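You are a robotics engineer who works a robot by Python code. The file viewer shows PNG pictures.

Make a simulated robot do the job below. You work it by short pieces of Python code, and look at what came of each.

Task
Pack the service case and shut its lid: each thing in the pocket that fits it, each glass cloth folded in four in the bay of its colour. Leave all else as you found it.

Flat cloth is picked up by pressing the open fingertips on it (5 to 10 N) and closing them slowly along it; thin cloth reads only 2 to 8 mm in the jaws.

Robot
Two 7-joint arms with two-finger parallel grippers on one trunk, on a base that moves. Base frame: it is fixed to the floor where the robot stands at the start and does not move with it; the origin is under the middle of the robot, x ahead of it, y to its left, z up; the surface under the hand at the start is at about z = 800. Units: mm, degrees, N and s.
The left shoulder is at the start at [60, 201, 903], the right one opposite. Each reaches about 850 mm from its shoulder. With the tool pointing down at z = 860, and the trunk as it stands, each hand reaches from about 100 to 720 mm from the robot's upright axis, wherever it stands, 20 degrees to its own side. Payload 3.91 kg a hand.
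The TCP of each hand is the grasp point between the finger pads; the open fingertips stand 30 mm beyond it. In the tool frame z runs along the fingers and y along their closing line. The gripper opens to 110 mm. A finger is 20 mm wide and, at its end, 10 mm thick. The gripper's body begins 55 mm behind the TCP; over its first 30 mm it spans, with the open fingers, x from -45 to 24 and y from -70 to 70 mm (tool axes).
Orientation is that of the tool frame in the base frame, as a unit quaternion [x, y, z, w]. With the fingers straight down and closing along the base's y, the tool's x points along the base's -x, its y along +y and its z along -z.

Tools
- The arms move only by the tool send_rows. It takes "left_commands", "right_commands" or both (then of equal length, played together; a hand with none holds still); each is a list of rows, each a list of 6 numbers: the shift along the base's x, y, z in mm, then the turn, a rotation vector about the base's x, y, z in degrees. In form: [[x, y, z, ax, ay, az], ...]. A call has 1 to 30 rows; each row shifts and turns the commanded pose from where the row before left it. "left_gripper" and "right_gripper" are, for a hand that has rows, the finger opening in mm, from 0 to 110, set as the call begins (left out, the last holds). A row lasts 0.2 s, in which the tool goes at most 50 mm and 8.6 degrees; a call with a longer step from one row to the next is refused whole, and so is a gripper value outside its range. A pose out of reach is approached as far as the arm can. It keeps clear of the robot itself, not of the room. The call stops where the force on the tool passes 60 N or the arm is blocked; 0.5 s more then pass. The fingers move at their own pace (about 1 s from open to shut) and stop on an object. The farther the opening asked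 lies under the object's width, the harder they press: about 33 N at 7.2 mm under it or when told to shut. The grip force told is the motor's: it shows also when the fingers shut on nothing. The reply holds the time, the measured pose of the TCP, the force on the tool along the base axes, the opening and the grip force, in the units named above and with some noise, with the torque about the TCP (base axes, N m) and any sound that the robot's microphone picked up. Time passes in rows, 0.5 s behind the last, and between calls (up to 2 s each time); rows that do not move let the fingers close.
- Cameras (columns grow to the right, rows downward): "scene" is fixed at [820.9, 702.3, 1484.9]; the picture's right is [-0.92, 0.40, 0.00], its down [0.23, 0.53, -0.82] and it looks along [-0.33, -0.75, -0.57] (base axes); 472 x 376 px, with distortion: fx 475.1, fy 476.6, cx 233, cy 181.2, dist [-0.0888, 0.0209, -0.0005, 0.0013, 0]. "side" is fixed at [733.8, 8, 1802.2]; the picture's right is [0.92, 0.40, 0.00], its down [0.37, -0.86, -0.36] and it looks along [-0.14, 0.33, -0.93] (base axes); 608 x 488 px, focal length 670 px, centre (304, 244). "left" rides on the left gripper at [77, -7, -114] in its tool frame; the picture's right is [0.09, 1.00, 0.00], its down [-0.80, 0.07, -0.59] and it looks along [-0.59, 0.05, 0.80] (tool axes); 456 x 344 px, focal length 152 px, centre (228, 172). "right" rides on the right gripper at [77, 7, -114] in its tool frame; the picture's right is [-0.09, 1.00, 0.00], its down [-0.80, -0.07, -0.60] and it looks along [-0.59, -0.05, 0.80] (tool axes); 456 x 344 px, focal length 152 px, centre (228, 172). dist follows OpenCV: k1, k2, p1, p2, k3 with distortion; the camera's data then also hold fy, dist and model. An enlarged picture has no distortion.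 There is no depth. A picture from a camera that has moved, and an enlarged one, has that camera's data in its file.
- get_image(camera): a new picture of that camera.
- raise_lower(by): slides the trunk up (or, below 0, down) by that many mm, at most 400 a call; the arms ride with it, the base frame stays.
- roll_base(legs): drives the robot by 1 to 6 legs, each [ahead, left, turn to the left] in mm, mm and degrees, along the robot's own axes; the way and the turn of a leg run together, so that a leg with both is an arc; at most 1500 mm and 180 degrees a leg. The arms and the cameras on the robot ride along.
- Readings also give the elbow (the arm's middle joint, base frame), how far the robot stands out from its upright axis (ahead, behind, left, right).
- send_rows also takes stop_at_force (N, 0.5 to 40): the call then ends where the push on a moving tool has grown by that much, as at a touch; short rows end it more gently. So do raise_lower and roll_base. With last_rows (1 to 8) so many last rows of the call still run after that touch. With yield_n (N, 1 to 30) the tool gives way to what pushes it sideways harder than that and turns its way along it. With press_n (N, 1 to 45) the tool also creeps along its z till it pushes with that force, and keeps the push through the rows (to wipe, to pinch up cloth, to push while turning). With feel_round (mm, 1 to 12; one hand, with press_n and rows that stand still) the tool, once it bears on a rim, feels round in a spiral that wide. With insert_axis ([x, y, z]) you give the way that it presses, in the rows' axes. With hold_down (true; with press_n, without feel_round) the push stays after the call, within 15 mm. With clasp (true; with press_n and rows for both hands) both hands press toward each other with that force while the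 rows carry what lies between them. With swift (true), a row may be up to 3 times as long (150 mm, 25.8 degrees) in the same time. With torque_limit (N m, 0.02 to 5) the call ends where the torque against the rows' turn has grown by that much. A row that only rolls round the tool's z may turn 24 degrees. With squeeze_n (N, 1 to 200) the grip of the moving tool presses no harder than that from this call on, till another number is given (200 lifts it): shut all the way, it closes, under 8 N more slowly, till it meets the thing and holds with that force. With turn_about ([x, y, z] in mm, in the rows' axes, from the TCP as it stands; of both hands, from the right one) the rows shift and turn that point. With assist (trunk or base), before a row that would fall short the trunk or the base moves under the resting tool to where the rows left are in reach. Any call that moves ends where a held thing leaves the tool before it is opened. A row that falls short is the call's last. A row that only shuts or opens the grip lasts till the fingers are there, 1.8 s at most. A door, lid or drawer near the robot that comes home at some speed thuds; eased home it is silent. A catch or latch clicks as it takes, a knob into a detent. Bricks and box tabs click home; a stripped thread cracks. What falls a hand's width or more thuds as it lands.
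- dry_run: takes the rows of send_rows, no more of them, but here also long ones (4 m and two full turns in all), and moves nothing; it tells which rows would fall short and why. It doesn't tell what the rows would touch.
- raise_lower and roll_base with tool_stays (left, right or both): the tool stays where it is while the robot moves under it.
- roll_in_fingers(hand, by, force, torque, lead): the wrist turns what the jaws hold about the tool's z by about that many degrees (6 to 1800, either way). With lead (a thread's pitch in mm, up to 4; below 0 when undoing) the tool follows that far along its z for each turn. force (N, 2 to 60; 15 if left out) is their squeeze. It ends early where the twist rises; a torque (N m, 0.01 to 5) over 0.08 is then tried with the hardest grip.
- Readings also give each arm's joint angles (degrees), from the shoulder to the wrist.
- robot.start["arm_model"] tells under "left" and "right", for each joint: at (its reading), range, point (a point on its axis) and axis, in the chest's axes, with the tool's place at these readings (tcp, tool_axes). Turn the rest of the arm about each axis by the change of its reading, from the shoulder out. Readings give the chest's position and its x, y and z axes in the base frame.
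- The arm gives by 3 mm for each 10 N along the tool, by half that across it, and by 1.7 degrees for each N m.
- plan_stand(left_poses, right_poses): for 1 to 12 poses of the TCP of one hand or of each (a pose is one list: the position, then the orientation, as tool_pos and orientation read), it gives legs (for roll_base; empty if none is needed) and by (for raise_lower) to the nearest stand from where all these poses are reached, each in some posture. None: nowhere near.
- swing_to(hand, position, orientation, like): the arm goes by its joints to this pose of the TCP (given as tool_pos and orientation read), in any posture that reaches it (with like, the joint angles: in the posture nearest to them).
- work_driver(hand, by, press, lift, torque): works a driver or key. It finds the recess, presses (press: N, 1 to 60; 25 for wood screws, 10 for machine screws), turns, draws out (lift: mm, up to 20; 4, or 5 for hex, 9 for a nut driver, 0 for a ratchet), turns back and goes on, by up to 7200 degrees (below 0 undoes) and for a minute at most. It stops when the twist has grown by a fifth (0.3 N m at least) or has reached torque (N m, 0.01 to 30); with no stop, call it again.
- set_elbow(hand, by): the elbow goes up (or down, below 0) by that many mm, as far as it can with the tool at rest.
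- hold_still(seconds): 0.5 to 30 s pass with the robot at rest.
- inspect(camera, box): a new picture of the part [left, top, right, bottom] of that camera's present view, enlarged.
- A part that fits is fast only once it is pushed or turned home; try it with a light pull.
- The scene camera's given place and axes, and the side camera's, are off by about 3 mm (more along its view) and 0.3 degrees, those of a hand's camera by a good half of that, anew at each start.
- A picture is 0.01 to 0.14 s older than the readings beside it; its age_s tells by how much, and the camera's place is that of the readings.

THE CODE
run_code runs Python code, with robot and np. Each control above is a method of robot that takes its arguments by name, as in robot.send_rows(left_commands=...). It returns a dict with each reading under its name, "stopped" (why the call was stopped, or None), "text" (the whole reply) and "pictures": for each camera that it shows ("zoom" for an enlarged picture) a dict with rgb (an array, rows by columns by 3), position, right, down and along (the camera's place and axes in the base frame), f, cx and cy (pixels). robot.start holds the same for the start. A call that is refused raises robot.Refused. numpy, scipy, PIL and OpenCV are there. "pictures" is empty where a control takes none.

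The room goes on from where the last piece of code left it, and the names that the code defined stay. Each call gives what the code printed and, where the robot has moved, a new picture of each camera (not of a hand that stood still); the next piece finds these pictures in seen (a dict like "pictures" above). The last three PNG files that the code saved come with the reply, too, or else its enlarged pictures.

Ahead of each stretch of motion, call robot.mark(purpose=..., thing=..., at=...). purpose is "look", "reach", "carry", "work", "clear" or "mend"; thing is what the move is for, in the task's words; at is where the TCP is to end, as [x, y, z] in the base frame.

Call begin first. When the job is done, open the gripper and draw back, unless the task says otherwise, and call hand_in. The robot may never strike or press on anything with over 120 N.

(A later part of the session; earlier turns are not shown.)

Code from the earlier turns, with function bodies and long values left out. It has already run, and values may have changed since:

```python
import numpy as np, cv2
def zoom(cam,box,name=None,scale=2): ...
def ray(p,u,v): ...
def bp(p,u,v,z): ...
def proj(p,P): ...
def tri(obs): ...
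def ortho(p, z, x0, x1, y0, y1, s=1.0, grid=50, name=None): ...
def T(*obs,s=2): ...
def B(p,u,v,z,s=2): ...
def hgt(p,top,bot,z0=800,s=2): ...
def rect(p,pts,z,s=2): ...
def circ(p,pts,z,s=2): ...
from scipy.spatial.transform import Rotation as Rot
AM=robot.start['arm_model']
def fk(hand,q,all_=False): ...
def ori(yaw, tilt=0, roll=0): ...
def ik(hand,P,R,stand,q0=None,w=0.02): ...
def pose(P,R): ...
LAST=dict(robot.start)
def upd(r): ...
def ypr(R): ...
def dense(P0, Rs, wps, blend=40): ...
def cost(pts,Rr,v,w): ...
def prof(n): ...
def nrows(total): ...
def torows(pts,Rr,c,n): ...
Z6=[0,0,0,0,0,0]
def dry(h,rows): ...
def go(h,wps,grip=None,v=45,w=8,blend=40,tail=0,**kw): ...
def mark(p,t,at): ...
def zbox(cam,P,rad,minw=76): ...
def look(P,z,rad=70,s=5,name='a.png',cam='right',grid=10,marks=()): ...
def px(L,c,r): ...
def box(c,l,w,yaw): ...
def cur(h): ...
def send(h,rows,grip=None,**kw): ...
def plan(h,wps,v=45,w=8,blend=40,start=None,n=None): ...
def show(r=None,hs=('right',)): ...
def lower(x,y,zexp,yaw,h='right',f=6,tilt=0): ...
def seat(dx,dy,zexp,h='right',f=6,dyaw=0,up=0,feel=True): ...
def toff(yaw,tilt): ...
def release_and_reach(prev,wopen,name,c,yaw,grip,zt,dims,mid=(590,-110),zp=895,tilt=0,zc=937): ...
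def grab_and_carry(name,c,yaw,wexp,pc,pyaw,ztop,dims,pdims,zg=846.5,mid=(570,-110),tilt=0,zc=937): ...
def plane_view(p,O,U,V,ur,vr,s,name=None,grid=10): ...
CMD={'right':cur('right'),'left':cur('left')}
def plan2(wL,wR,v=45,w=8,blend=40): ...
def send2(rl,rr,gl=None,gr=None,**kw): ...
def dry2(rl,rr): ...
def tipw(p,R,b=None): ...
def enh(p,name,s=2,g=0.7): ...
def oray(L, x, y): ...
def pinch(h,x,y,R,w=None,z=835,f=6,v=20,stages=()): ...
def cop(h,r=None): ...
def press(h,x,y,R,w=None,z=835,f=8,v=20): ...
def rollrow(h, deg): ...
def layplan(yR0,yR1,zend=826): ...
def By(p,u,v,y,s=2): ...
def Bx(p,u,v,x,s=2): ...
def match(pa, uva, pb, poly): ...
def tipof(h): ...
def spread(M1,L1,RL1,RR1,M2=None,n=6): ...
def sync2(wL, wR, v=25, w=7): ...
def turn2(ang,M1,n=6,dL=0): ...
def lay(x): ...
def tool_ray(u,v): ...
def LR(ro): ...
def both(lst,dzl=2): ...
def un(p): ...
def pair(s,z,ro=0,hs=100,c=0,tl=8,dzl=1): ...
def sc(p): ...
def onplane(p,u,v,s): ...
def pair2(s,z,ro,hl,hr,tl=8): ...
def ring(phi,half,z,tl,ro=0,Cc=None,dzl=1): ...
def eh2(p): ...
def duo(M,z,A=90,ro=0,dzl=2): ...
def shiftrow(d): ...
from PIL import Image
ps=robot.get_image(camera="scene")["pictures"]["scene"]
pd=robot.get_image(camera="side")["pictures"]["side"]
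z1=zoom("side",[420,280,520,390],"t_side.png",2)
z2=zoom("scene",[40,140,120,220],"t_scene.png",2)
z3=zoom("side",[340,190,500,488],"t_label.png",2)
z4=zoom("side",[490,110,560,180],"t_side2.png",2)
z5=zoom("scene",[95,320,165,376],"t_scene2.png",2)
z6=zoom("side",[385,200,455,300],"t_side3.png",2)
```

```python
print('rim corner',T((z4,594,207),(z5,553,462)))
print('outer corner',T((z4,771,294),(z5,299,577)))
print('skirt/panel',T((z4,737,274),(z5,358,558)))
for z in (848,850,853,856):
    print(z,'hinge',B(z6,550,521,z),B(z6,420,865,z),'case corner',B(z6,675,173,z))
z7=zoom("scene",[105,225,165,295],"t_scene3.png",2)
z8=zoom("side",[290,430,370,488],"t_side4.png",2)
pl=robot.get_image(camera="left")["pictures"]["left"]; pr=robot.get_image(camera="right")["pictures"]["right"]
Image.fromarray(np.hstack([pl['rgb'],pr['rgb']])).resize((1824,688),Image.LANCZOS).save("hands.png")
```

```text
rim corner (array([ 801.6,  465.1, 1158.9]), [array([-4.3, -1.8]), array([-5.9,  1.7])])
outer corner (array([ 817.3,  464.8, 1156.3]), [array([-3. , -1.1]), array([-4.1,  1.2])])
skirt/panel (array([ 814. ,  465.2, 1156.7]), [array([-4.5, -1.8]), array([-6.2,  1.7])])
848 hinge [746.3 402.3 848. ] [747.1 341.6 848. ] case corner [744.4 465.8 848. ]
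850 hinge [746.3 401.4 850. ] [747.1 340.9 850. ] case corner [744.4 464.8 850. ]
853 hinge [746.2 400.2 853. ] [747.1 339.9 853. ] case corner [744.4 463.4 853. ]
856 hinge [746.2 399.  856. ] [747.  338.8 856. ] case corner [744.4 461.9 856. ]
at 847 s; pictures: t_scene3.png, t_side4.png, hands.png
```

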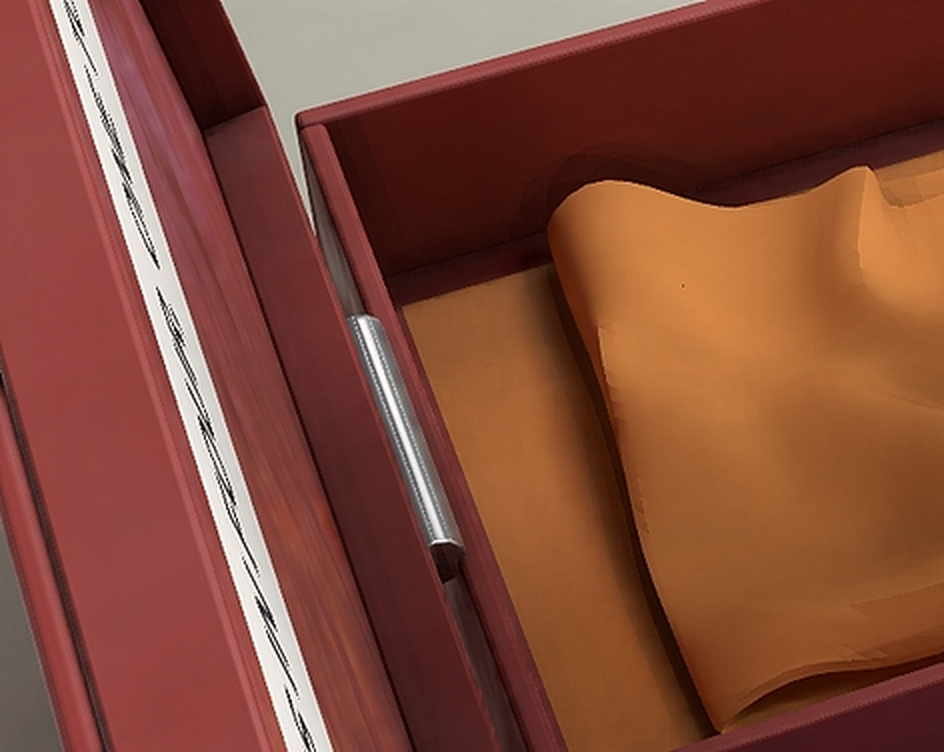

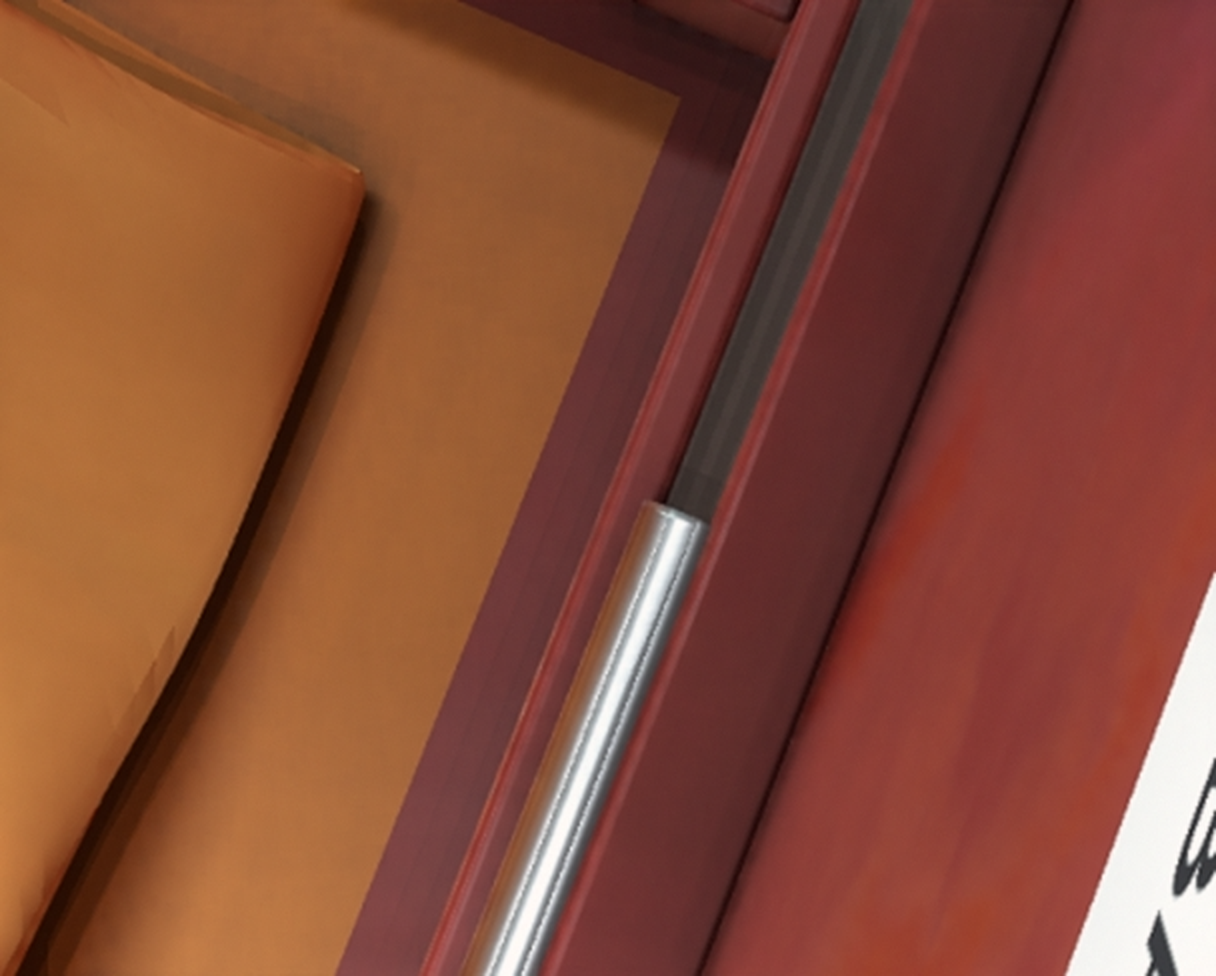

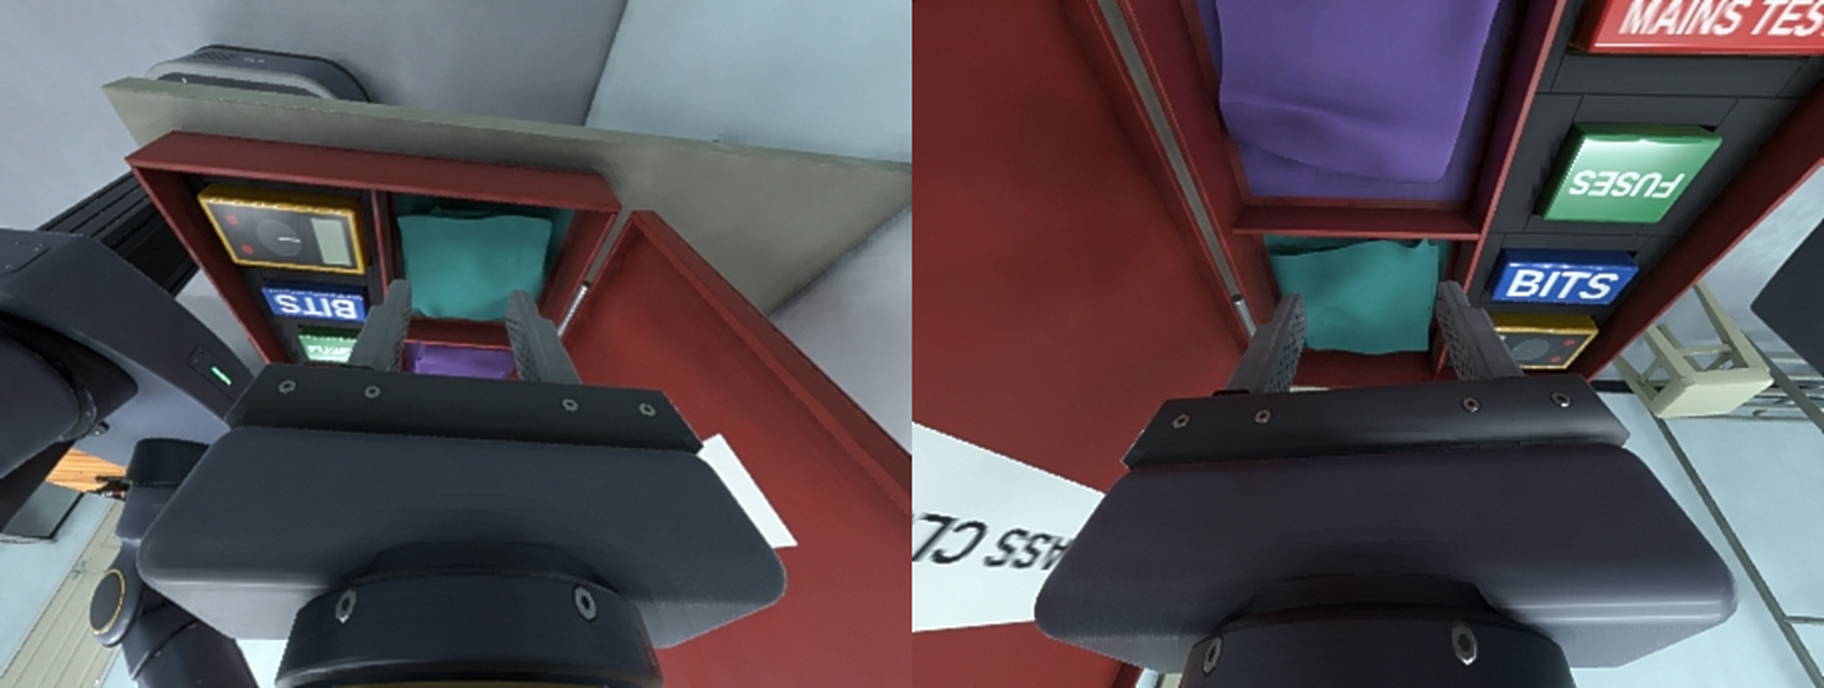

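```python
print('hinge',T((z8,680,512),(z7,445,545)))
z9=zoom("side",[150,240,210,300],"t_handle.png",2)
r=robot.dry_run(left_commands=[Z6]); print(r['text'][:600])
print({k:v for k,v in LAST.items() if k!='pictures' and k!='text'} if isinstance(LAST,dict) else LAST)
print(AM['left']['range'])
print(fk('left',np.array(AM['left']['at'],float),True))
```

```text
hinge (array([747. ,  80.2, 855.8]), [array([-4.5, -2.7]), array([-2.8,  0.7])])
every row is in reach
{'stopped': None, 'clock': 847.5, 'left_tool_pos': [640.0, 445.9, 953.9], 'left_orientation': [0.7, 0.702, -0.091, 0.094], 'left_force': [0.8, 0.0, -0.1], 'left_moment': [0.05, -0.01, -0.02], 'left_gripper_width': 52.1, 'left_grasp_force': 0.0, 'left_joint angles': [41.5, 28.6, 35.1, 96.1, -24.1, 60.8, -87.9], 'left_elbow': [364.4, 546.4, 1299.2], 'right_tool_pos': [648.5, 292.3, 925.5], 'right_orientation': [0.737, -0.664, -0.075, -0.102], 'right_force': [0.2, 0.0, 0.7], 'right_moment': [0.0, 0.02, -0.04], 'right_gripper_width': 69.7, 'right_grasp_force': 0.0, 'right_joint angles': [-25.6, 58.3, 19.7, 78.8, -29.1, 50.4, -39.8], 'right_elbow': [505.1, -4.2, 1262.6], 'trunk travel left (down, up)': [-498.0, 92.0], 'robot x, y, heading': [184.3, 141.8, 0.3], 'stands out': [522.0, 287.0, 477.0, 293.0], 'chest position': [185.4, 143.3, 1054.2], 'chest axes': [[1.0, 0.0007, -0.0022], [-0.0007, 1.0, -0.0013], [0.0022, 0.0013, 1.0]], 'arm_model': {'left': {'at': [-8.29, 12.46, 1.74, 54.21, -22.33, 115.16, 0.72], 'range': [[-129.0, 129.0], [-84.0, 118.0], [-147.0, 147.0], [2.0, 152.0], [-164.0, 164.0], [-115.0, 115.0], [-172.0, 172.0]], 'point': [[58.8, 145.7, -150.8], [58.5, 200.7, 0.5], [80.0, 231.7, 94.6], [130.1, 303.8, 314.3], [220.4, 302.6, 357.0], [412.2, 300.2, 447.6], [412.4, 300.2, 377.6]], 'axis': [[-0.0015, 0.3422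, 0.9396], [0.1447, 0.9298, -0.3384], [-0.2119, -0.3049, -0.9285], [0.1739, 0.9231, -0.3429], [-0.904, 0.0116, -0.4273], [0.0125, 0.9999, 0.0007], [-0.0025, -0.0007, 1.0]], 'slides': [False, False, False, False, False, False, False], 'tcp': [412.7, 300.3, 242.6], 'tool_axes': [[-1.0, 0.0, -0.0025], [0.0, 1.0, 0.0007], [0.0025, 0.0007, -1.0]]}, 'right': {'at': [-51.84, 35.63, -27.84, 46.8, -2.09, 110.23, 26.7], 'range': [[-129.0, 129.0], [-84.0, 118.0], [-147.0, 147.0], [2.0, 152.0], [-164.0, 164.0], [-115.0, 115.0], [-172.0, 172.0]], 'point': [[58.8, -146.8, -151.0], [58.5, -202.1, 0.2], [94.9, -186.8, 93.6], [179.7, -151.1, 311.6], [263.2, -108.9, 346.3], [440.9, -19.5, 420.2], [441.0, -19.4, 350.2]], 'axis': [[0.0015, 0.3436, -0.9391], [-0.7867, 0.5802, 0.211], [0.3584, 0.151, 0.9213], [-0.4609, 0.8868, 0.034], [0.8372, 0.4217, 0.3482], [-0.4499, 0.8931, -0.0002], [0.0024, 0.001, -1.0]], 'slides': [False, False, False, False, False, False, False], 'tcp': [441.4, -19.3, 215.2], 'tool_axes': [[-1.0, -0.0006, -0.0024], [-0.0006, 1.0, 0.001], [0.0024, 0.001, -1.0]]}}, "right joints allow a turn about the tool's z of": [260.0, -150.0], 'left_mean force': [0.48, -0.09, 0.8], 'right_mean force': [0.02, -0.25, -0.08], 'stopped in row 8 (right hand)': "the force on the tool changed by as much as was asked; the commanded pose now lies on the row's line, as far along as the tool got", 'stopped in row 6 (right hand)': "the force on the tool changed by as much as was asked; the commanded pose now lies on the row's line, as far along as the tool got", 'stopped in row 3 (right hand)': "the force on the tool changed by as much as was asked; the commanded pose now lies on the row's line, as far along as the tool got", 'stopped in row 7 (right hand)': "the force on the tool changed by as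 much as was asked; the commanded pose now lies on the row's line, as far along as the tool got", "left joints allow a turn about the tool's z of": [110.0, -320.0], 'stopped in row 3 (left hand)': "the force on the tool changed by as much as was asked; the commanded pose now lies on the row's line, as far along as the tool got"}
[[-129.0, 129.0], [-84.0, 118.0], [-147.0, 147.0], [2.0, 152.0], [-164.0, 164.0], [-115.0, 115.0], [-172.0, 172.0]]
(array([412.7, 300.3, 242.6]), array([[-1.    ,  0.    ,  0.0025],
       [ 0.    ,  1.    ,  0.0007],
       [-0.0025,  0.0007, -1.    ]]), array([[  58.8,  145.7, -150.8],
       [  58.5,  200.7,    0.5],
       [  80. ,  231.7,   94.6],
       [ 130.1,  303.8,  314.3],
       [ 220.4,  302.6,  357. ],
       [ 412.2,  300.2,  447.6],
       [ 412.4,  300.2,  377.6]]))
at 847 s; pictures: scene, side, t_handle.png
```

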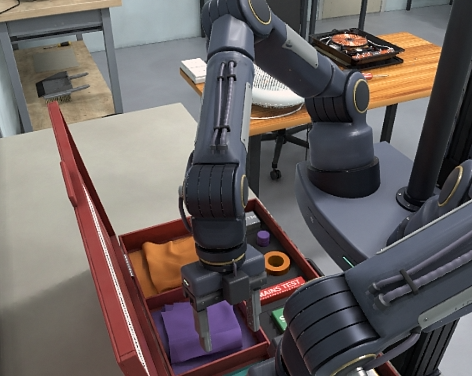

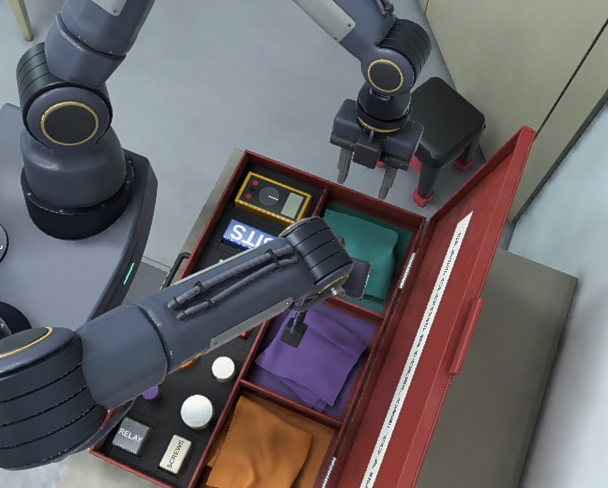

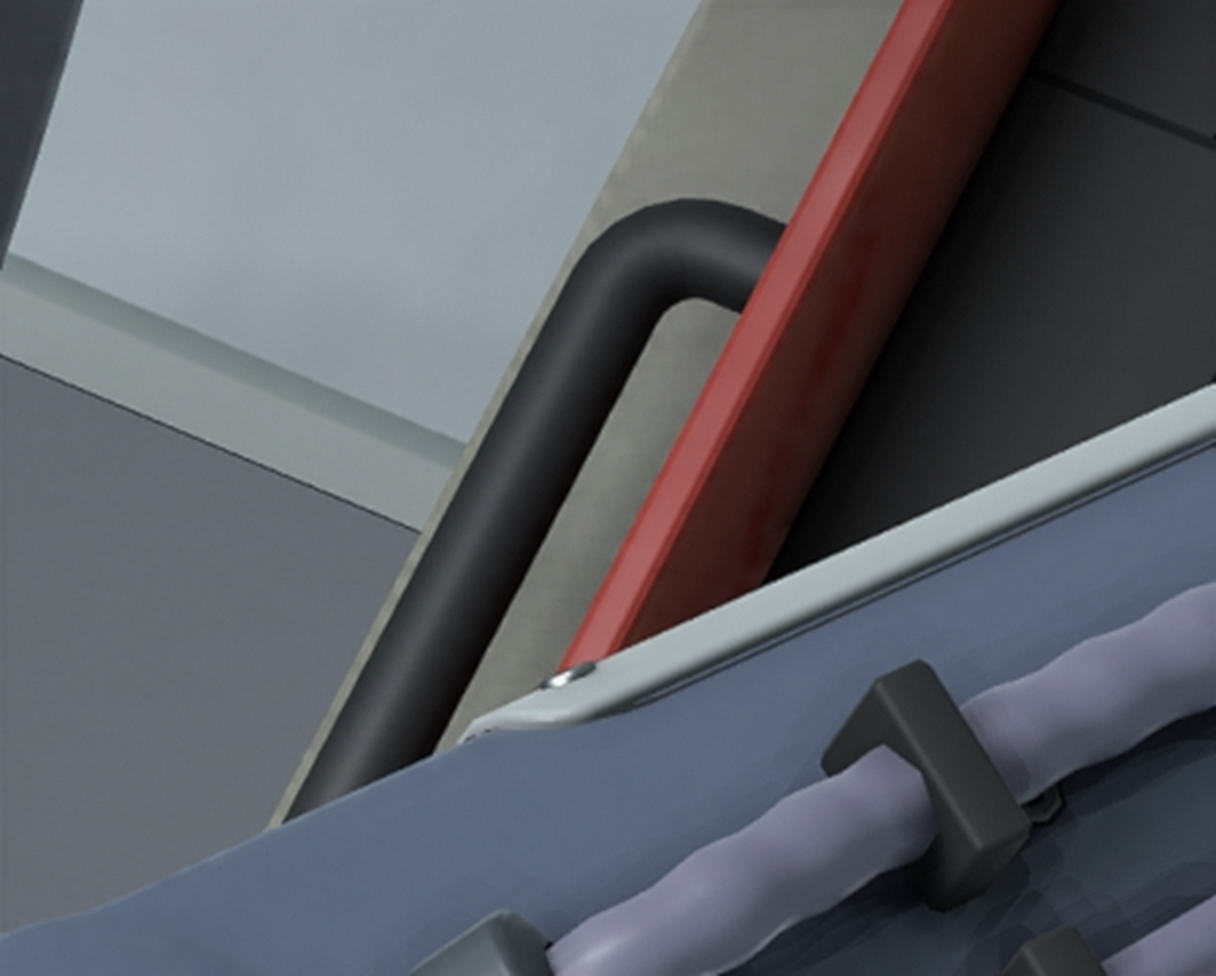

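```python
HG=np.array([747.,852.]); TH0=100.
def lid2w(r,t,th):   # r from hinge along lid, t towards the outer face; th opening angle
    a=np.radians(th); er=np.array([-np.cos(a),np.sin(a)]); et=np.array([np.sin(a),np.cos(a)])
    return HG+r*er+t*et
def w2lid(p,th):
    a=np.radians(th); er=np.array([-np.cos(a),np.sin(a)]); et=np.array([np.sin(a),np.cos(a)])
    d=np.array(p)-HG; return np.round([d@er,d@et],1)
for n,p in dict(rim=(801.6,1158.9),outer=(817.3,1156.3),tabf=(816.5,1173.3),tabr=(821.3,1173),tabb=(813.3,1158.2)).items(): print(n,w2lid(p,100))
print('front wall',B(z9,890,0,850),B(z9,560,668,850),B(z9,945,0,850))
for z in (815,825,835): print('handle',z,B(z9,770,268,z),B(z9,450,600,z),B(z9,365,790,z))
def lidpose(th,tilt,rc,tc,y=210,yaw=-90):
    p=lid2w(rc,tc,th); R=ori(yaw,0,tilt if yaw<0 else -tilt)
    return np.array([p[0],y,p[1]])-30*R.apply([0,0,1]),R
for stand in [(186,143,0,0),(100,143,0,150),(50,143,0,150),(0,143,0,150),(0,143,0,100),(-50,143,0,150)]:
    print(stand); q=np.array(LAST['left_joint angles'])
    for th,tilt in [(100,40),(75,42),(50,45),(25,48),(0,50)]:
        P,R=lidpose(th,tilt,312,12); o=ik('left',P,R,stand,q); q=o[0]; print('  ',th,o)
```

```text
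rim [311.7   0.5]
outer [311.9  16.4]
tabf [328.5  12.7]
tabr [329.   17.4]
tabb [313.1  12.1]
front wall [434.6 291.1 850. ] [436.3 220.1 850. ] [439.3 293.2 850. ]
handle 815 [425.4 272.  815. ] [412.6 229.8 815. ] [414.  209.8 815. ]
handle 825 [428.5 269.4 825. ] [415.9 227.6 825. ] [417.2 207.7 825. ]
handle 835 [431.7 266.7 835. ] [419.1 225.3 835. ] [420.5 205.7 835. ]
(186, 143, 0, 0)
   100 (array([-24.,  38.,  26.,  37., -54.,  85., -62.]), np.float64(0.0), np.float64(0.0), array([ 433.,  356., 1183.]))
   75 (array([-24.,  14.,  28.,  72., -50.,  80., -46.]), np.float64(0.0), np.float64(0.0), array([ 321.,  424., 1222.]))
   50 (array([-27.,  -4.,  31., 101., -47.,  75., -30.]), np.float64(0.0), np.float64(0.0), array([ 223.,  469., 1216.]))
   25 (array([-31., -14.,  38., 128., -47.,  68.,  -9.]), np.float64(0.0), np.float64(0.0), array([ 176.,  495., 1197.]))
   0 (array([-43.,   5.,  45., 149., -63.,  66.,  36.]), np.float64(0.0), np.float64(0.0), array([ 266.,  439., 1226.]))
(100, 143, 0, 150)
   100 (array([-14.,  46.,  23.,  48., -55.,  64., -56.]), np.float64(0.0), np.float64(0.0), array([ 395.,  366., 1293.]))
   75 (array([-15.,  24.,  23.,  86., -57.,  56., -37.]), np.float64(0.0), np.float64(0.0), array([ 289.,  418., 1356.]))
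   50 (array([-18.,   9.,  24., 117., -67.,  49., -12.]), np.float64(0.0), np.float64(0.0), array([ 210.,  442., 1372.]))
   25 (array([-24.,  15.,  27., 142., -92.,  52.,  30.]), np.float64(0.0), np.float64(0.0), array([ 235.,  423., 1372.]))
   0 (array([ -28.,   55.,   21.,  150., -125.,   80.,   75.]), np.float64(0.0), np.float64(0.0), array([ 404.,  288., 1278.]))
(50, 143, 0, 150)
   100 (array([-18.,  59.,  18.,  23., -49.,  69., -68.]), np.float64(0.0), np.float64(0.0), array([ 383.,  318., 1248.]))
   75 (array([-18.,  30.,  16.,  75., -53.,  55., -44.]), np.float64(0.0), np.float64(0.0), array([ 269.,  394., 1346.]))
   50 (array([-22.,  15.,  15., 109., -67.,  46., -17.]), np.float64(0.0), np.float64(0.0), array([ 189.,  425., 1371.]))
   25 (array([-25.,  18.,  18., 135., -97.,  47.,  26.]), np.float64(0.0), np.float64(0.0), array([ 202.,  413., 1370.]))
   0 (array([ -21.,   51.,   17.,  144., -131.,   71.,   66.]), np.float64(0.0), np.float64(0.0), array([ 352.,  328., 1287.]))
(0, 143, 0, 150)
   100 (array([-20.,  70.,  16.,   2., -45.,  72., -78.]), np.float64(21.3), np.float64(2.7), array([ 358.,  281., 1197.]))
   75 (array([-19.,  38.,  12.,  63., -49.,  56., -51.]), np.float64(0.0), np.float64(0.0), array([ 253.,  371., 1328.]))
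   50 (array([-24.,  21.,   9., 101., -64.,  43., -23.]), np.float64(0.0), np.float64(0.0), array([ 169.,  406., 1366.]))
   25 (array([-24.,  22.,  11., 127., -99.,  42.,  22.]), np.float64(0.0), np.float64(0.0), array([ 173.,  402., 1365.]))
   0 (array([ -17.,   48.,   14.,  137., -135.,   63.,   59.]), np.float64(0.0), np.float64(0.0), array([ 299.,  351., 1290.]))
(0, 143, 0, 100)
   100 (array([-21.,  67.,  16.,   2., -45.,  74., -78.]), np.float64(36.8), np.float64(4.6), array([ 348.,  283., 1166.]))
   75 (array([-21.,  38.,  13.,  53., -47.,  64., -57.]), np.float64(0.0), np.float64(0.0), array([ 255.,  364., 1277.]))
   50 (array([-24.,  19.,  11.,  94., -58.,  50., -32.]), np.float64(0.0), np.float64(0.0), array([ 157.,  411., 1319.]))
   25 (array([-27.,  15.,  11., 123., -84.,  42.,   6.]), np.float64(0.0), np.float64(0.0), array([ 137.,  417., 1323.]))
   0 (array([ -20.,   37.,   15.,  137., -124.,   56.,   51.]), np.float64(0.0), np.float64(0.0), array([ 248.,  373., 1281.]))
(-50, 143, 0, 150)
   100 (array([-18.,  72.,  17.,   2., -45.,  66., -78.]), np.float64(53.6), np.float64(6.4), array([ 313.,  285., 1186.]))
   75 (array([-18.,  47.,  13.,  46., -48.,  60., -59.]), np.float64(0.0), np.float64(0.0), array([ 244.,  350., 1295.]))
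   50 (array([-22.,  27.,   8.,  91., -62.,  42., -30.]), np.float64(0.0), np.float64(0.0), array([ 152.,  392., 1355.]))
   25 (array([-21.,  27.,   9., 119., -99.,  38.,  16.]), np.float64(0.0), np.float64(0.0), array([ 149.,  396., 1356.]))
   0 (array([ -12.,   48.,   14.,  129., -136.,   56.,   52.]), np.float64(0.0), np.float64(0.0), array([ 255.,  370., 1283.]))
at 847 s; pictures: none, as the robot has not moved
```

```python
print('stool leg',B(pd,57,78,0))
G=33.
def tiltof(th): return np.interp(th,[0,100],[52,36])
LID=np.array([(3,13.5),(309,13.5),(309,.5),(312,.5),(312,12),(328.5,12),(328.5,17.5),(312,17.5),(312,16.5),(3,16.5)],float)
def dens(poly,step=.5):
    o=[]
    for a,b in zip(poly,np.roll(poly,-1,0)):
        k=max(2,int(np.linalg.norm(b-a)/step)); o.append(np.linspace(a,b,k))
    return np.vstack(o)
LD=dens(LID); LD=LD[LD[:,0]>240]
def axes(th):
    ph=np.radians(tiltof(th)-(90-th)); return np.array([-np.cos(ph),np.sin(ph)]),np.array([np.sin(ph),np.cos(ph)])
def design(th,depth):
    u,n=axes(th)
    u0=np.array([328.5,14.7])@u+depth           # tip plane
    m=LD@u<=u0; nn=LD[m]@n
    return u0,nn.min(),nn.max()
import matplotlib
for th in range(100,-1,-10):
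    print(th,round(tiltof(th)-(90-th)),[(d,round(design(th,d)[2]-design(th,d)[1],1)) for d in (14,17,20,25,30,35,40)])
```

```text
stool leg [-658.6  960.2    0. ]
Traceback (most recent call last):
  File "code283", line 19, in <module>
    import matplotlib
ModuleNotFoundError: No module named 'matplotlib'
at 847 s; pictures: none, as the robot has not moved
```

```python
for th in range(100,-1,-10):
    print(th,round(tiltof(th)-(90-th)),[(d,float(round(design(th,d)[2]-design(th,d)[1],1))) for d in (14,17,20,25,30,35,40)])
```

```text
100 46 [(14, 25.8), (17, 25.8), (20, 25.8), (25, 29.4), (30, 34.5), (35, 39.9), (40, 44.9)]
90 38 [(14, 25.4), (17, 25.4), (20, 25.4), (25, 25.4), (30, 26.7), (35, 30.7), (40, 34.3)]
80 29 [(14, 24.4), (17, 24.4), (20, 24.4), (25, 24.4), (30, 24.4), (35, 24.4), (40, 26.0)]
70 21 [(14, 22.8), (17, 22.8), (20, 22.8), (25, 22.8), (30, 22.8), (35, 22.8), (40, 22.8)]
60 12 [(14, 20.3), (17, 20.8), (20, 20.8), (25, 20.8), (30, 20.8), (35, 20.8), (40, 20.8)]
50 4 [(14, 6.5), (17, 18.2), (20, 18.3), (25, 18.3), (30, 18.3), (35, 18.3), (40, 18.3)]
40 -4 [(14, 6.6), (17, 9.7), (20, 16.9), (25, 16.9), (30, 17.0), (35, 17.4), (40, 17.8)]
30 -13 [(14, 8.7), (17, 9.0), (20, 16.6), (25, 17.7), (30, 18.8), (35, 19.9), (40, 21.0)]
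20 -21 [(14, 10.9), (17, 11.1), (20, 15.4), (25, 18.7), (30, 20.7), (35, 22.7), (40, 24.7)]
10 -30 [(14, 12.9), (17, 14.0), (20, 15.8), (25, 20.3), (30, 23.1), (35, 26.0), (40, 28.8)]
0 -38 [(14, 15.2), (17, 17.4), (20, 19.9), (25, 23.9), (30, 27.6), (35, 31.6), (40, 35.6)]
at 847 s; pictures: none, as the robot has not moved
```

```python
def depthof(th): return np.interp(th,[0,6,14,24,34,78,90,100],[17,17,21,26,28,28,23,19.5])
OFF=np.zeros(3)
def arcpose(th,back=0.,y=212.):
    u,n=axes(th); u0,lo,hi=design(th,depthof(th)); 
    lo=min(lo,np.array([312,.5])@n) if th>=6 else np.array([328.5,12])@n
    w=np.interp(th,[62,96],[0,1])                # 1: the upper finger leads, 0: the lid rests on the lower
    nc=(1-w)*(lo+G/2)+w*(hi+2.5-G/2)
    p=(u0-back)*u+nc*n; q=lid2w(p[0],p[1],th); R=ori(-90,0,tiltof(th))
    return np.array([q[0],y,q[1]])-30*R.apply([0,0,1])+OFF,R
q=np.array(LAST['left_joint angles']); stand=(62,143,0,150)
for th in (100,90,80,70,60,50,40,30,20,15,10,6,5,3,0):
    P,R=arcpose(th); o=ik('left',P,R,stand,q); q=o[0]; print(th,np.round(P,1),np.round(R.apply([0,0,1]),2),o[0],o[1],o[3])
print(ik('right',(440,-190,990),ori(60,0),stand,LAST['right_joint angles']))
mark("reach","lid",[516,447,954])
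r=upd(robot.roll_base(legs=[[-122,0,0]])); show(r,('left','right')); print(r['robot x, y, heading'],r['chest position'])
for h in ('left','right'): CMD[h]=cur(h)
```

```text
100 [ 802.6  212.  1174.4] [ 0.59  0.   -0.81] [-19.  63.  17.  15. -46.  76. -72.] 0.1 [ 404.  304. 1233.]
90 [ 748.8  212.  1179.4] [ 0.61  0.   -0.79] [-17.  46.  16.  47. -47.  65. -59.] 0.0 [ 351.  357. 1300.]
80 [ 695.9  212.  1174.8] [ 0.63  0.   -0.77] [-18.  35.  15.  67. -50.  58. -50.] 0.0 [ 305.  383. 1333.]
70 [ 643.   212.  1163.6] [ 0.65  0.   -0.76] [-19.  27.  14.  82. -53.  53. -41.] 0.0 [ 263.  400. 1354.]
60 [ 593.   212.  1144.3] [ 0.67  0.   -0.74] [-21.  20.  13.  96. -58.  49. -31.] 0.0 [ 227.  413. 1366.]
50 [ 546.4  212.  1115.2] [ 0.69  0.   -0.72] [-24.  15.  13. 109. -65.  45. -19.] 0.0 [ 201.  422. 1372.]
40 [ 505.9  212.  1078.4] [ 0.71  0.   -0.7 ] [-26.  13.  12. 121. -76.  43.  -3.] 0.0 [ 189.  425. 1374.]
30 [ 472.1  212.  1035.5] [ 0.73  0.   -0.68] [-28.  15.  12. 131. -90.  43.  17.] 0.0 [ 196.  417. 1374.]
20 [444.9 212.  989.1] [ 0.75  0.   -0.66] [ -29.   21.   13.  139. -106.   48.   38.] 0.0 [ 228.  395. 1369.]
15 [434.  212.  964.9] [ 0.76  0.   -0.65] [ -29.   27.   13.  143. -113.   53.   48.] 0.0 [ 253.  376. 1362.]
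10 [425.4 212.  940. ] [ 0.77  0.   -0.64] [ -29.   34.   13.  145. -120.   58.   58.] 0.0 [ 284.  354. 1348.]
6 [420.3 212.  919.7] [ 0.78  0.   -0.63] [ -29.   40.   13.  146. -125.   63.   64.] 0.0 [ 310.  332. 1332.]
5 [419.8 212.  914.5] [ 0.78  0.   -0.63] [ -29.   42.   13.  146. -126.   65.   66.] 0.0 [ 317.  328. 1327.]
3 [418.4 212.  903.2] [ 0.78  0.   -0.62] [ -29.   45.   12.  146. -129.   68.   69.] 0.0 [ 332.  317. 1315.]
0 [417.1 212.  886. ] [ 0.79  0.   -0.62] [ -28.   51.   11.  146. -132.   71.   73.] 0.0 [ 351.  300. 1296.]
(array([  8.,  10.,  -6., 110., -22.,  57., -62.]), np.float64(0.0), np.float64(0.0), array([ 177., -181., 1363.]))
left [517.6 446.2 953.5] err [-122.4   -1.6   -0.4] ypr [-89.8  15.1   0.1] F [-0.3, 0.1, 0.3] w 52.1 gf 0.1 q [ 42  29  35  96 -24  61 -88]
right [525.7 292.5 925.4] err [-123.4   -0.1   -3.7] ypr [95.5 14.3 -2.9] F [-0.4, -0.3, -0.5] w 69.7 gf 0.1 q [-26  58  20  79 -29  50 -40]
[59.8, 141.7, -0.1] [60.6, 144.0, 1053.6]
at 849 s; pictures: scene, right, left, side
```

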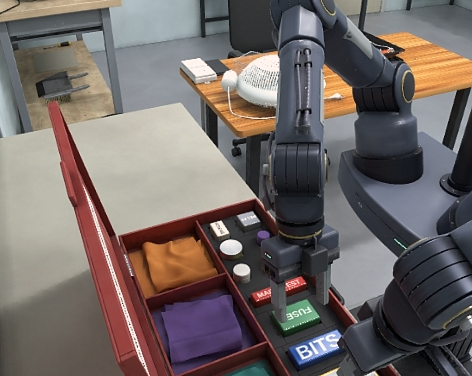

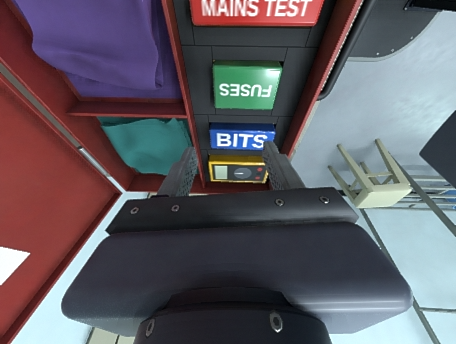

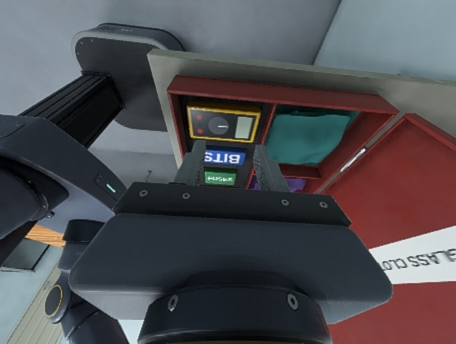

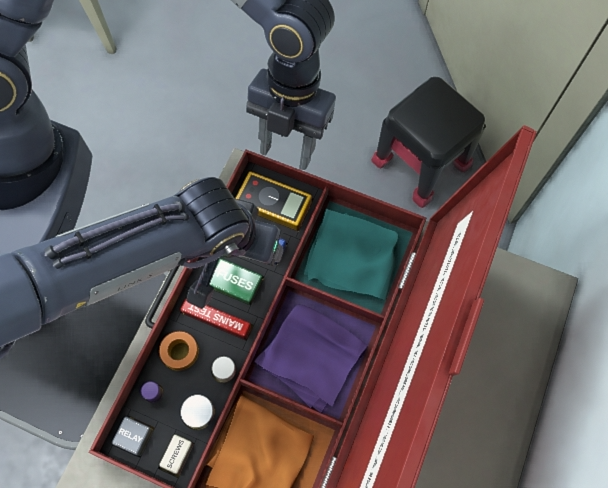

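```python
st=(61,144,0,150)
def tiltof(th): return np.interp(th,[0,100],[52,41])
def depthof(th): return np.interp(th,[0,6,14,24,34,72,88,100],[17,17,21,26,28,28,22.5,19])
for th in (100,90,80,70,20,10,0): 
    d=design(th,depthof(th)); print(th,round(d[2]-d[1],1))
Ppre,Rpre=arcpose(100,back=38); print(Ppre)
wL=[((660,330,1130),ori(-90,6,26),90),(Ppre,Rpre)]
wR=[((490,60,985),ori(78,7),90),((430,-190,1000),ori(60,0))]
nL=len(plan('left',wL)); nR=len(plan('right',wR)); n=max(nL,nR); print(nL,nR)
rl=plan('left',wL,n=n); rr=plan('right',wR,n=n)
print(robot.dry_run(left_commands=rl,right_commands=rr)['text'])
def rows_between(poses):
    return [list(map(float,np.r_[b[0]-a[0],np.degrees((b[1]*a[1].inv()).as_rotvec())])) for a,b in zip(poses,poses[1:])]
poses=[CMD['left'],(np.array((660,330,1130.)),ori(-90,6,26)),(Ppre,Rpre)]+[arcpose(t) for t in list(range(100,10,-5))+[10,6,3,0,-2]]
rows=rows_between(poses); rR=[[-40,-230,60,0,0,-17],[-56,-250,15,0,0,-17]]+[Z6]*(len(rows)-2)
print(len(rows)); print(robot.dry_run(left_commands=rows,right_commands=rR)['text'])
# clearance of the left fingers and body from the open lid on the way in, and between the hands
P,R=CMD['left']; P=np.array(P,float); Q,S=CMD['right']; Q=np.array(Q,float)
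LW=np.array([lid2w(a,b,100) for a,b in dens(LID,2)])
for a,b in zip(rl,rr):
    P=P+a[:3]; R=Rot.from_rotvec(np.radians(a[3:]))*R; Q=Q+b[:3]
    pts=P+R.apply([[x,y,z] for x in(-10,10) for y in (-36,-16,16,36) for z in (30,0,-30)]+[[x,y,-55] for x in (-45,24) for y in (-70,70)])
    print(np.round(P),round(np.min(np.linalg.norm(pts[:,None,[0,2]]-LW[None],axis=2))),round(np.linalg.norm(P-Q)))
```

```text
100 27.0
90 25.7
80 24.9
70 23.5
20 18.3
10 14.9
0 17.4
[ 777.13714535  212.         1201.90870139]
12 13
every row is in reach
25
every row is in reach
[526. 439. 964.] 192 167
[544. 425. 986.] 182 191
[ 565.  407. 1013.] 170 225
[ 587.  390. 1039.] 158 260
[ 609.  372. 1066.] 141 297
[ 631.  353. 1092.] 123 336
[ 654.  333. 1116.] 104 375
[ 678.  311. 1137.] 83 414
[ 702.  287. 1155.] 53 453
[ 727.  262. 1171.] 29 491
[ 752.  237. 1187.] 20 529
[ 769.  220. 1197.] 19 555
[ 777.  212. 1202.] 18 568
at 849 s; pictures: scene, side
```

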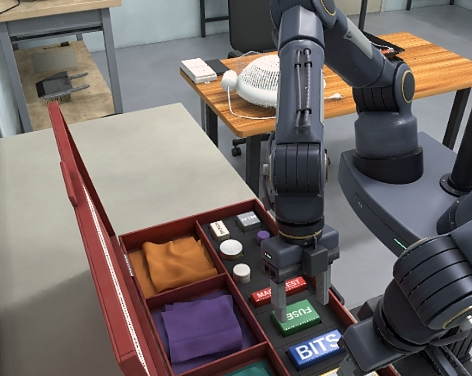

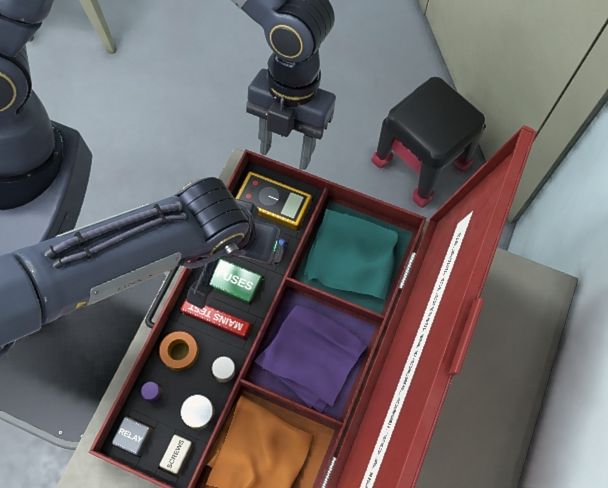

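```python
wL=[((675,300,1185),ori(-90,4,30),110),(Ppre,Rpre)]
n=max(len(plan('left',wL)),len(plan('right',wR)))
rl=plan('left',wL,n=n); rr=plan('right',wR,n=n)
mark("reach","lid",Ppre)
r=send2(rl,rr,gl=G); show(r,('left','right')); print(r['stopped'])
za=zoom("left",[150,90,300,210],"g_left.png",2)
zb=zoom("scene",[30,130,130,220],"g_scene.png",2)
```

```text
left [ 776.3  212.5 1200.8] err [-0.8  0.5 -1.1] ypr [-90.1  -0.2  41. ] F [-0.1, -0.8, 0.2] w 33.1 gf 0.1 q [-15  51  27  38 -58  68 -61]
right [ 432.9 -188.8 1000.4] err [2.9 1.2 0.4] ypr [59.9  0.2  0.2] F [0.2, -0.9, -0.7] w 69.7 gf 0.1 q [ 14   7   2 111 -23  59 -61]
None
at 853 s; pictures: scene, right, left, side, g_left.png, g_scene.png
```

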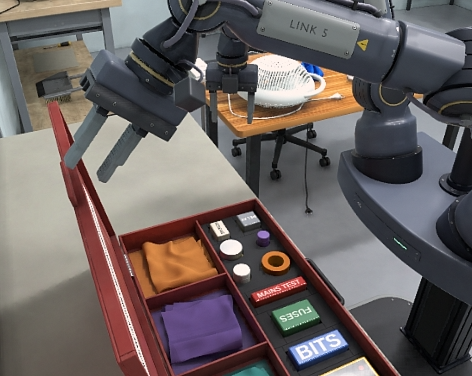

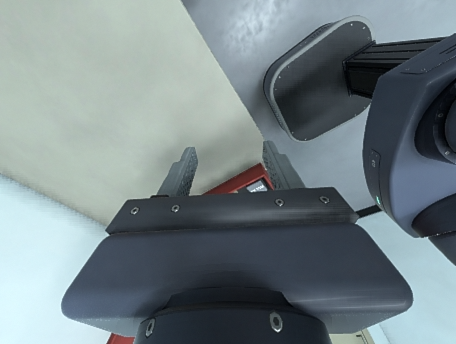

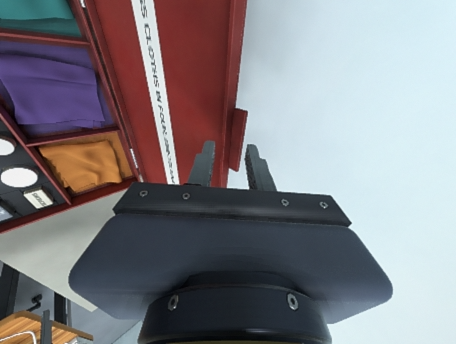

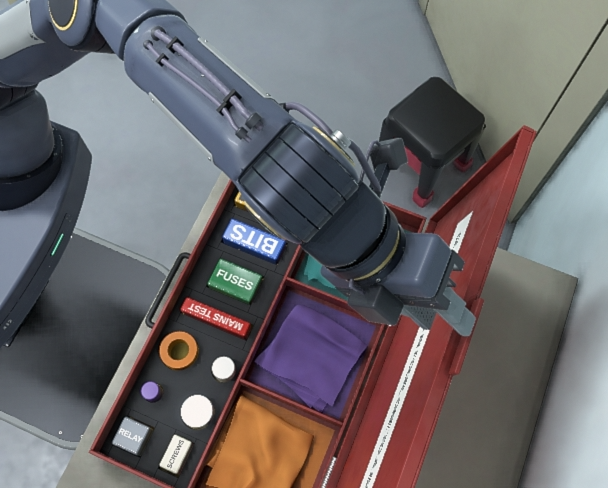

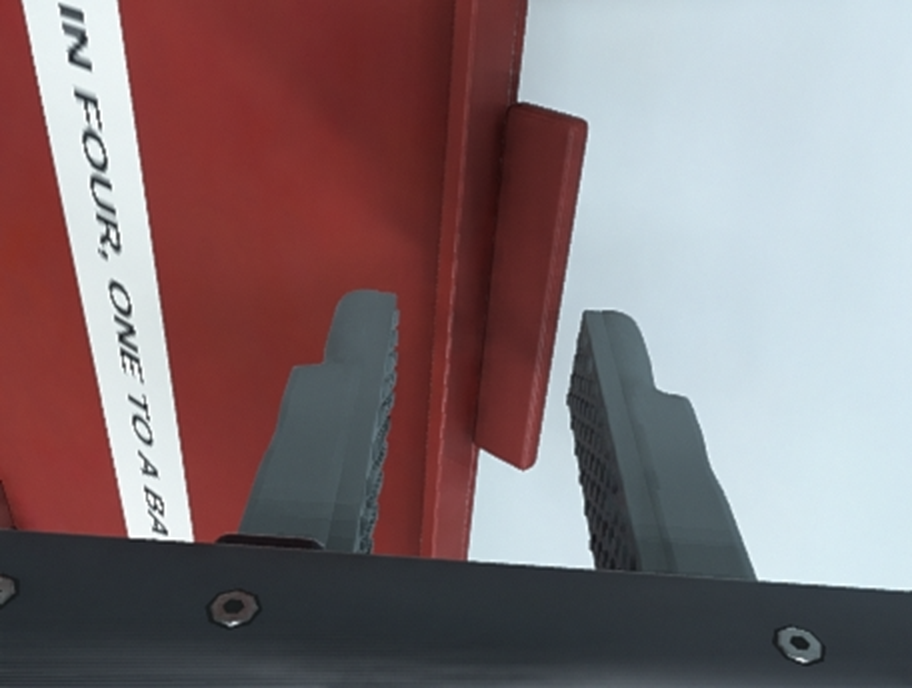

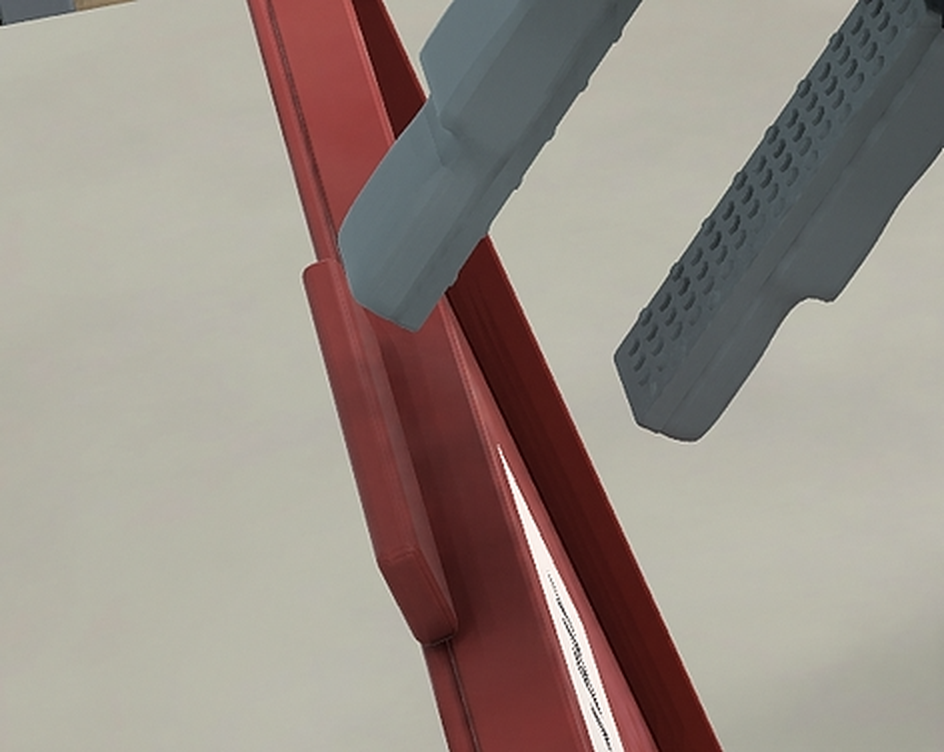

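```python
def w3(r,t,th,y): p=lid2w(r,t,th); return np.array([p[0],y,p[1]])
for n_,(r_,t_,y_) in dict(tipin_p=(328.5,12,250),tipout_p=(328.5,17.5,250),base_p=(312,12,250),tipin_m=(328.5,12,170),base_m=(312,12,170),rim=(312,.5,212),rimin=(309,.5,212)).items():
    print(n_,np.round(2*proj(za,w3(r_,t_,100,y_))))
P,R=cur('left')
for s in (1,-1):
    for x in (8,-8):
        X=P+R.apply([x,s*16.5,30]); print('finger',s,x,np.round(X,1),np.round(2*proj(za,X)),np.round(2*proj(zb,X)))
print('tab +y out',T((za,588,121),(zb,378,560)),'base',T((za,511,105),(zb,456,632)),'-y tip',T((za,527,470),(zb,336,259)))
print(robot.inspect(camera="side",box=[140,245,200,335])['pictures']['zoom']['rgb'].shape)
zh=zoom("side",[135,245,205,335],"h_side.png",2); zs=zoom("scene",[315,270,365,320],"h_scene.png",2)
```

```text
tipin_p [560. 118.]
tipout_p [577. 114.]
base_p [487.  97.]
tipin_m [510. 479.]
base_m [455. 449.]
rim [434. 303.]
rimin [423. 298.]
finger 1 8 [ 808.5  220.5 1189. ] [569. 314.] [414. 327.]
finger 1 -8 [ 808.4  204.5 1189. ] [556. 389.] [398. 269.]
finger -1 8 [ 783.5  220.6 1167.4] [387. 299.] [625. 415.]
finger -1 -8 [ 783.5  204.6 1167.4] [385. 376.] [604. 358.]
tab +y out (array([ 821. ,  249.9, 1174.3]), [array([-2.5, -2.2]), array([-3.2, -3.3])]) base (array([ 813.9,  250.4, 1160.7]), [array([-3.7, -3. ]), array([-4.8, -4.3])]) -y tip (array([ 816.1,  175.5, 1176.8]), [array([-1.7, -1.8]), array([-1.9, -3.3])])
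(488, 608, 3)
at 853 s; pictures: h_side.png, h_scene.png
```

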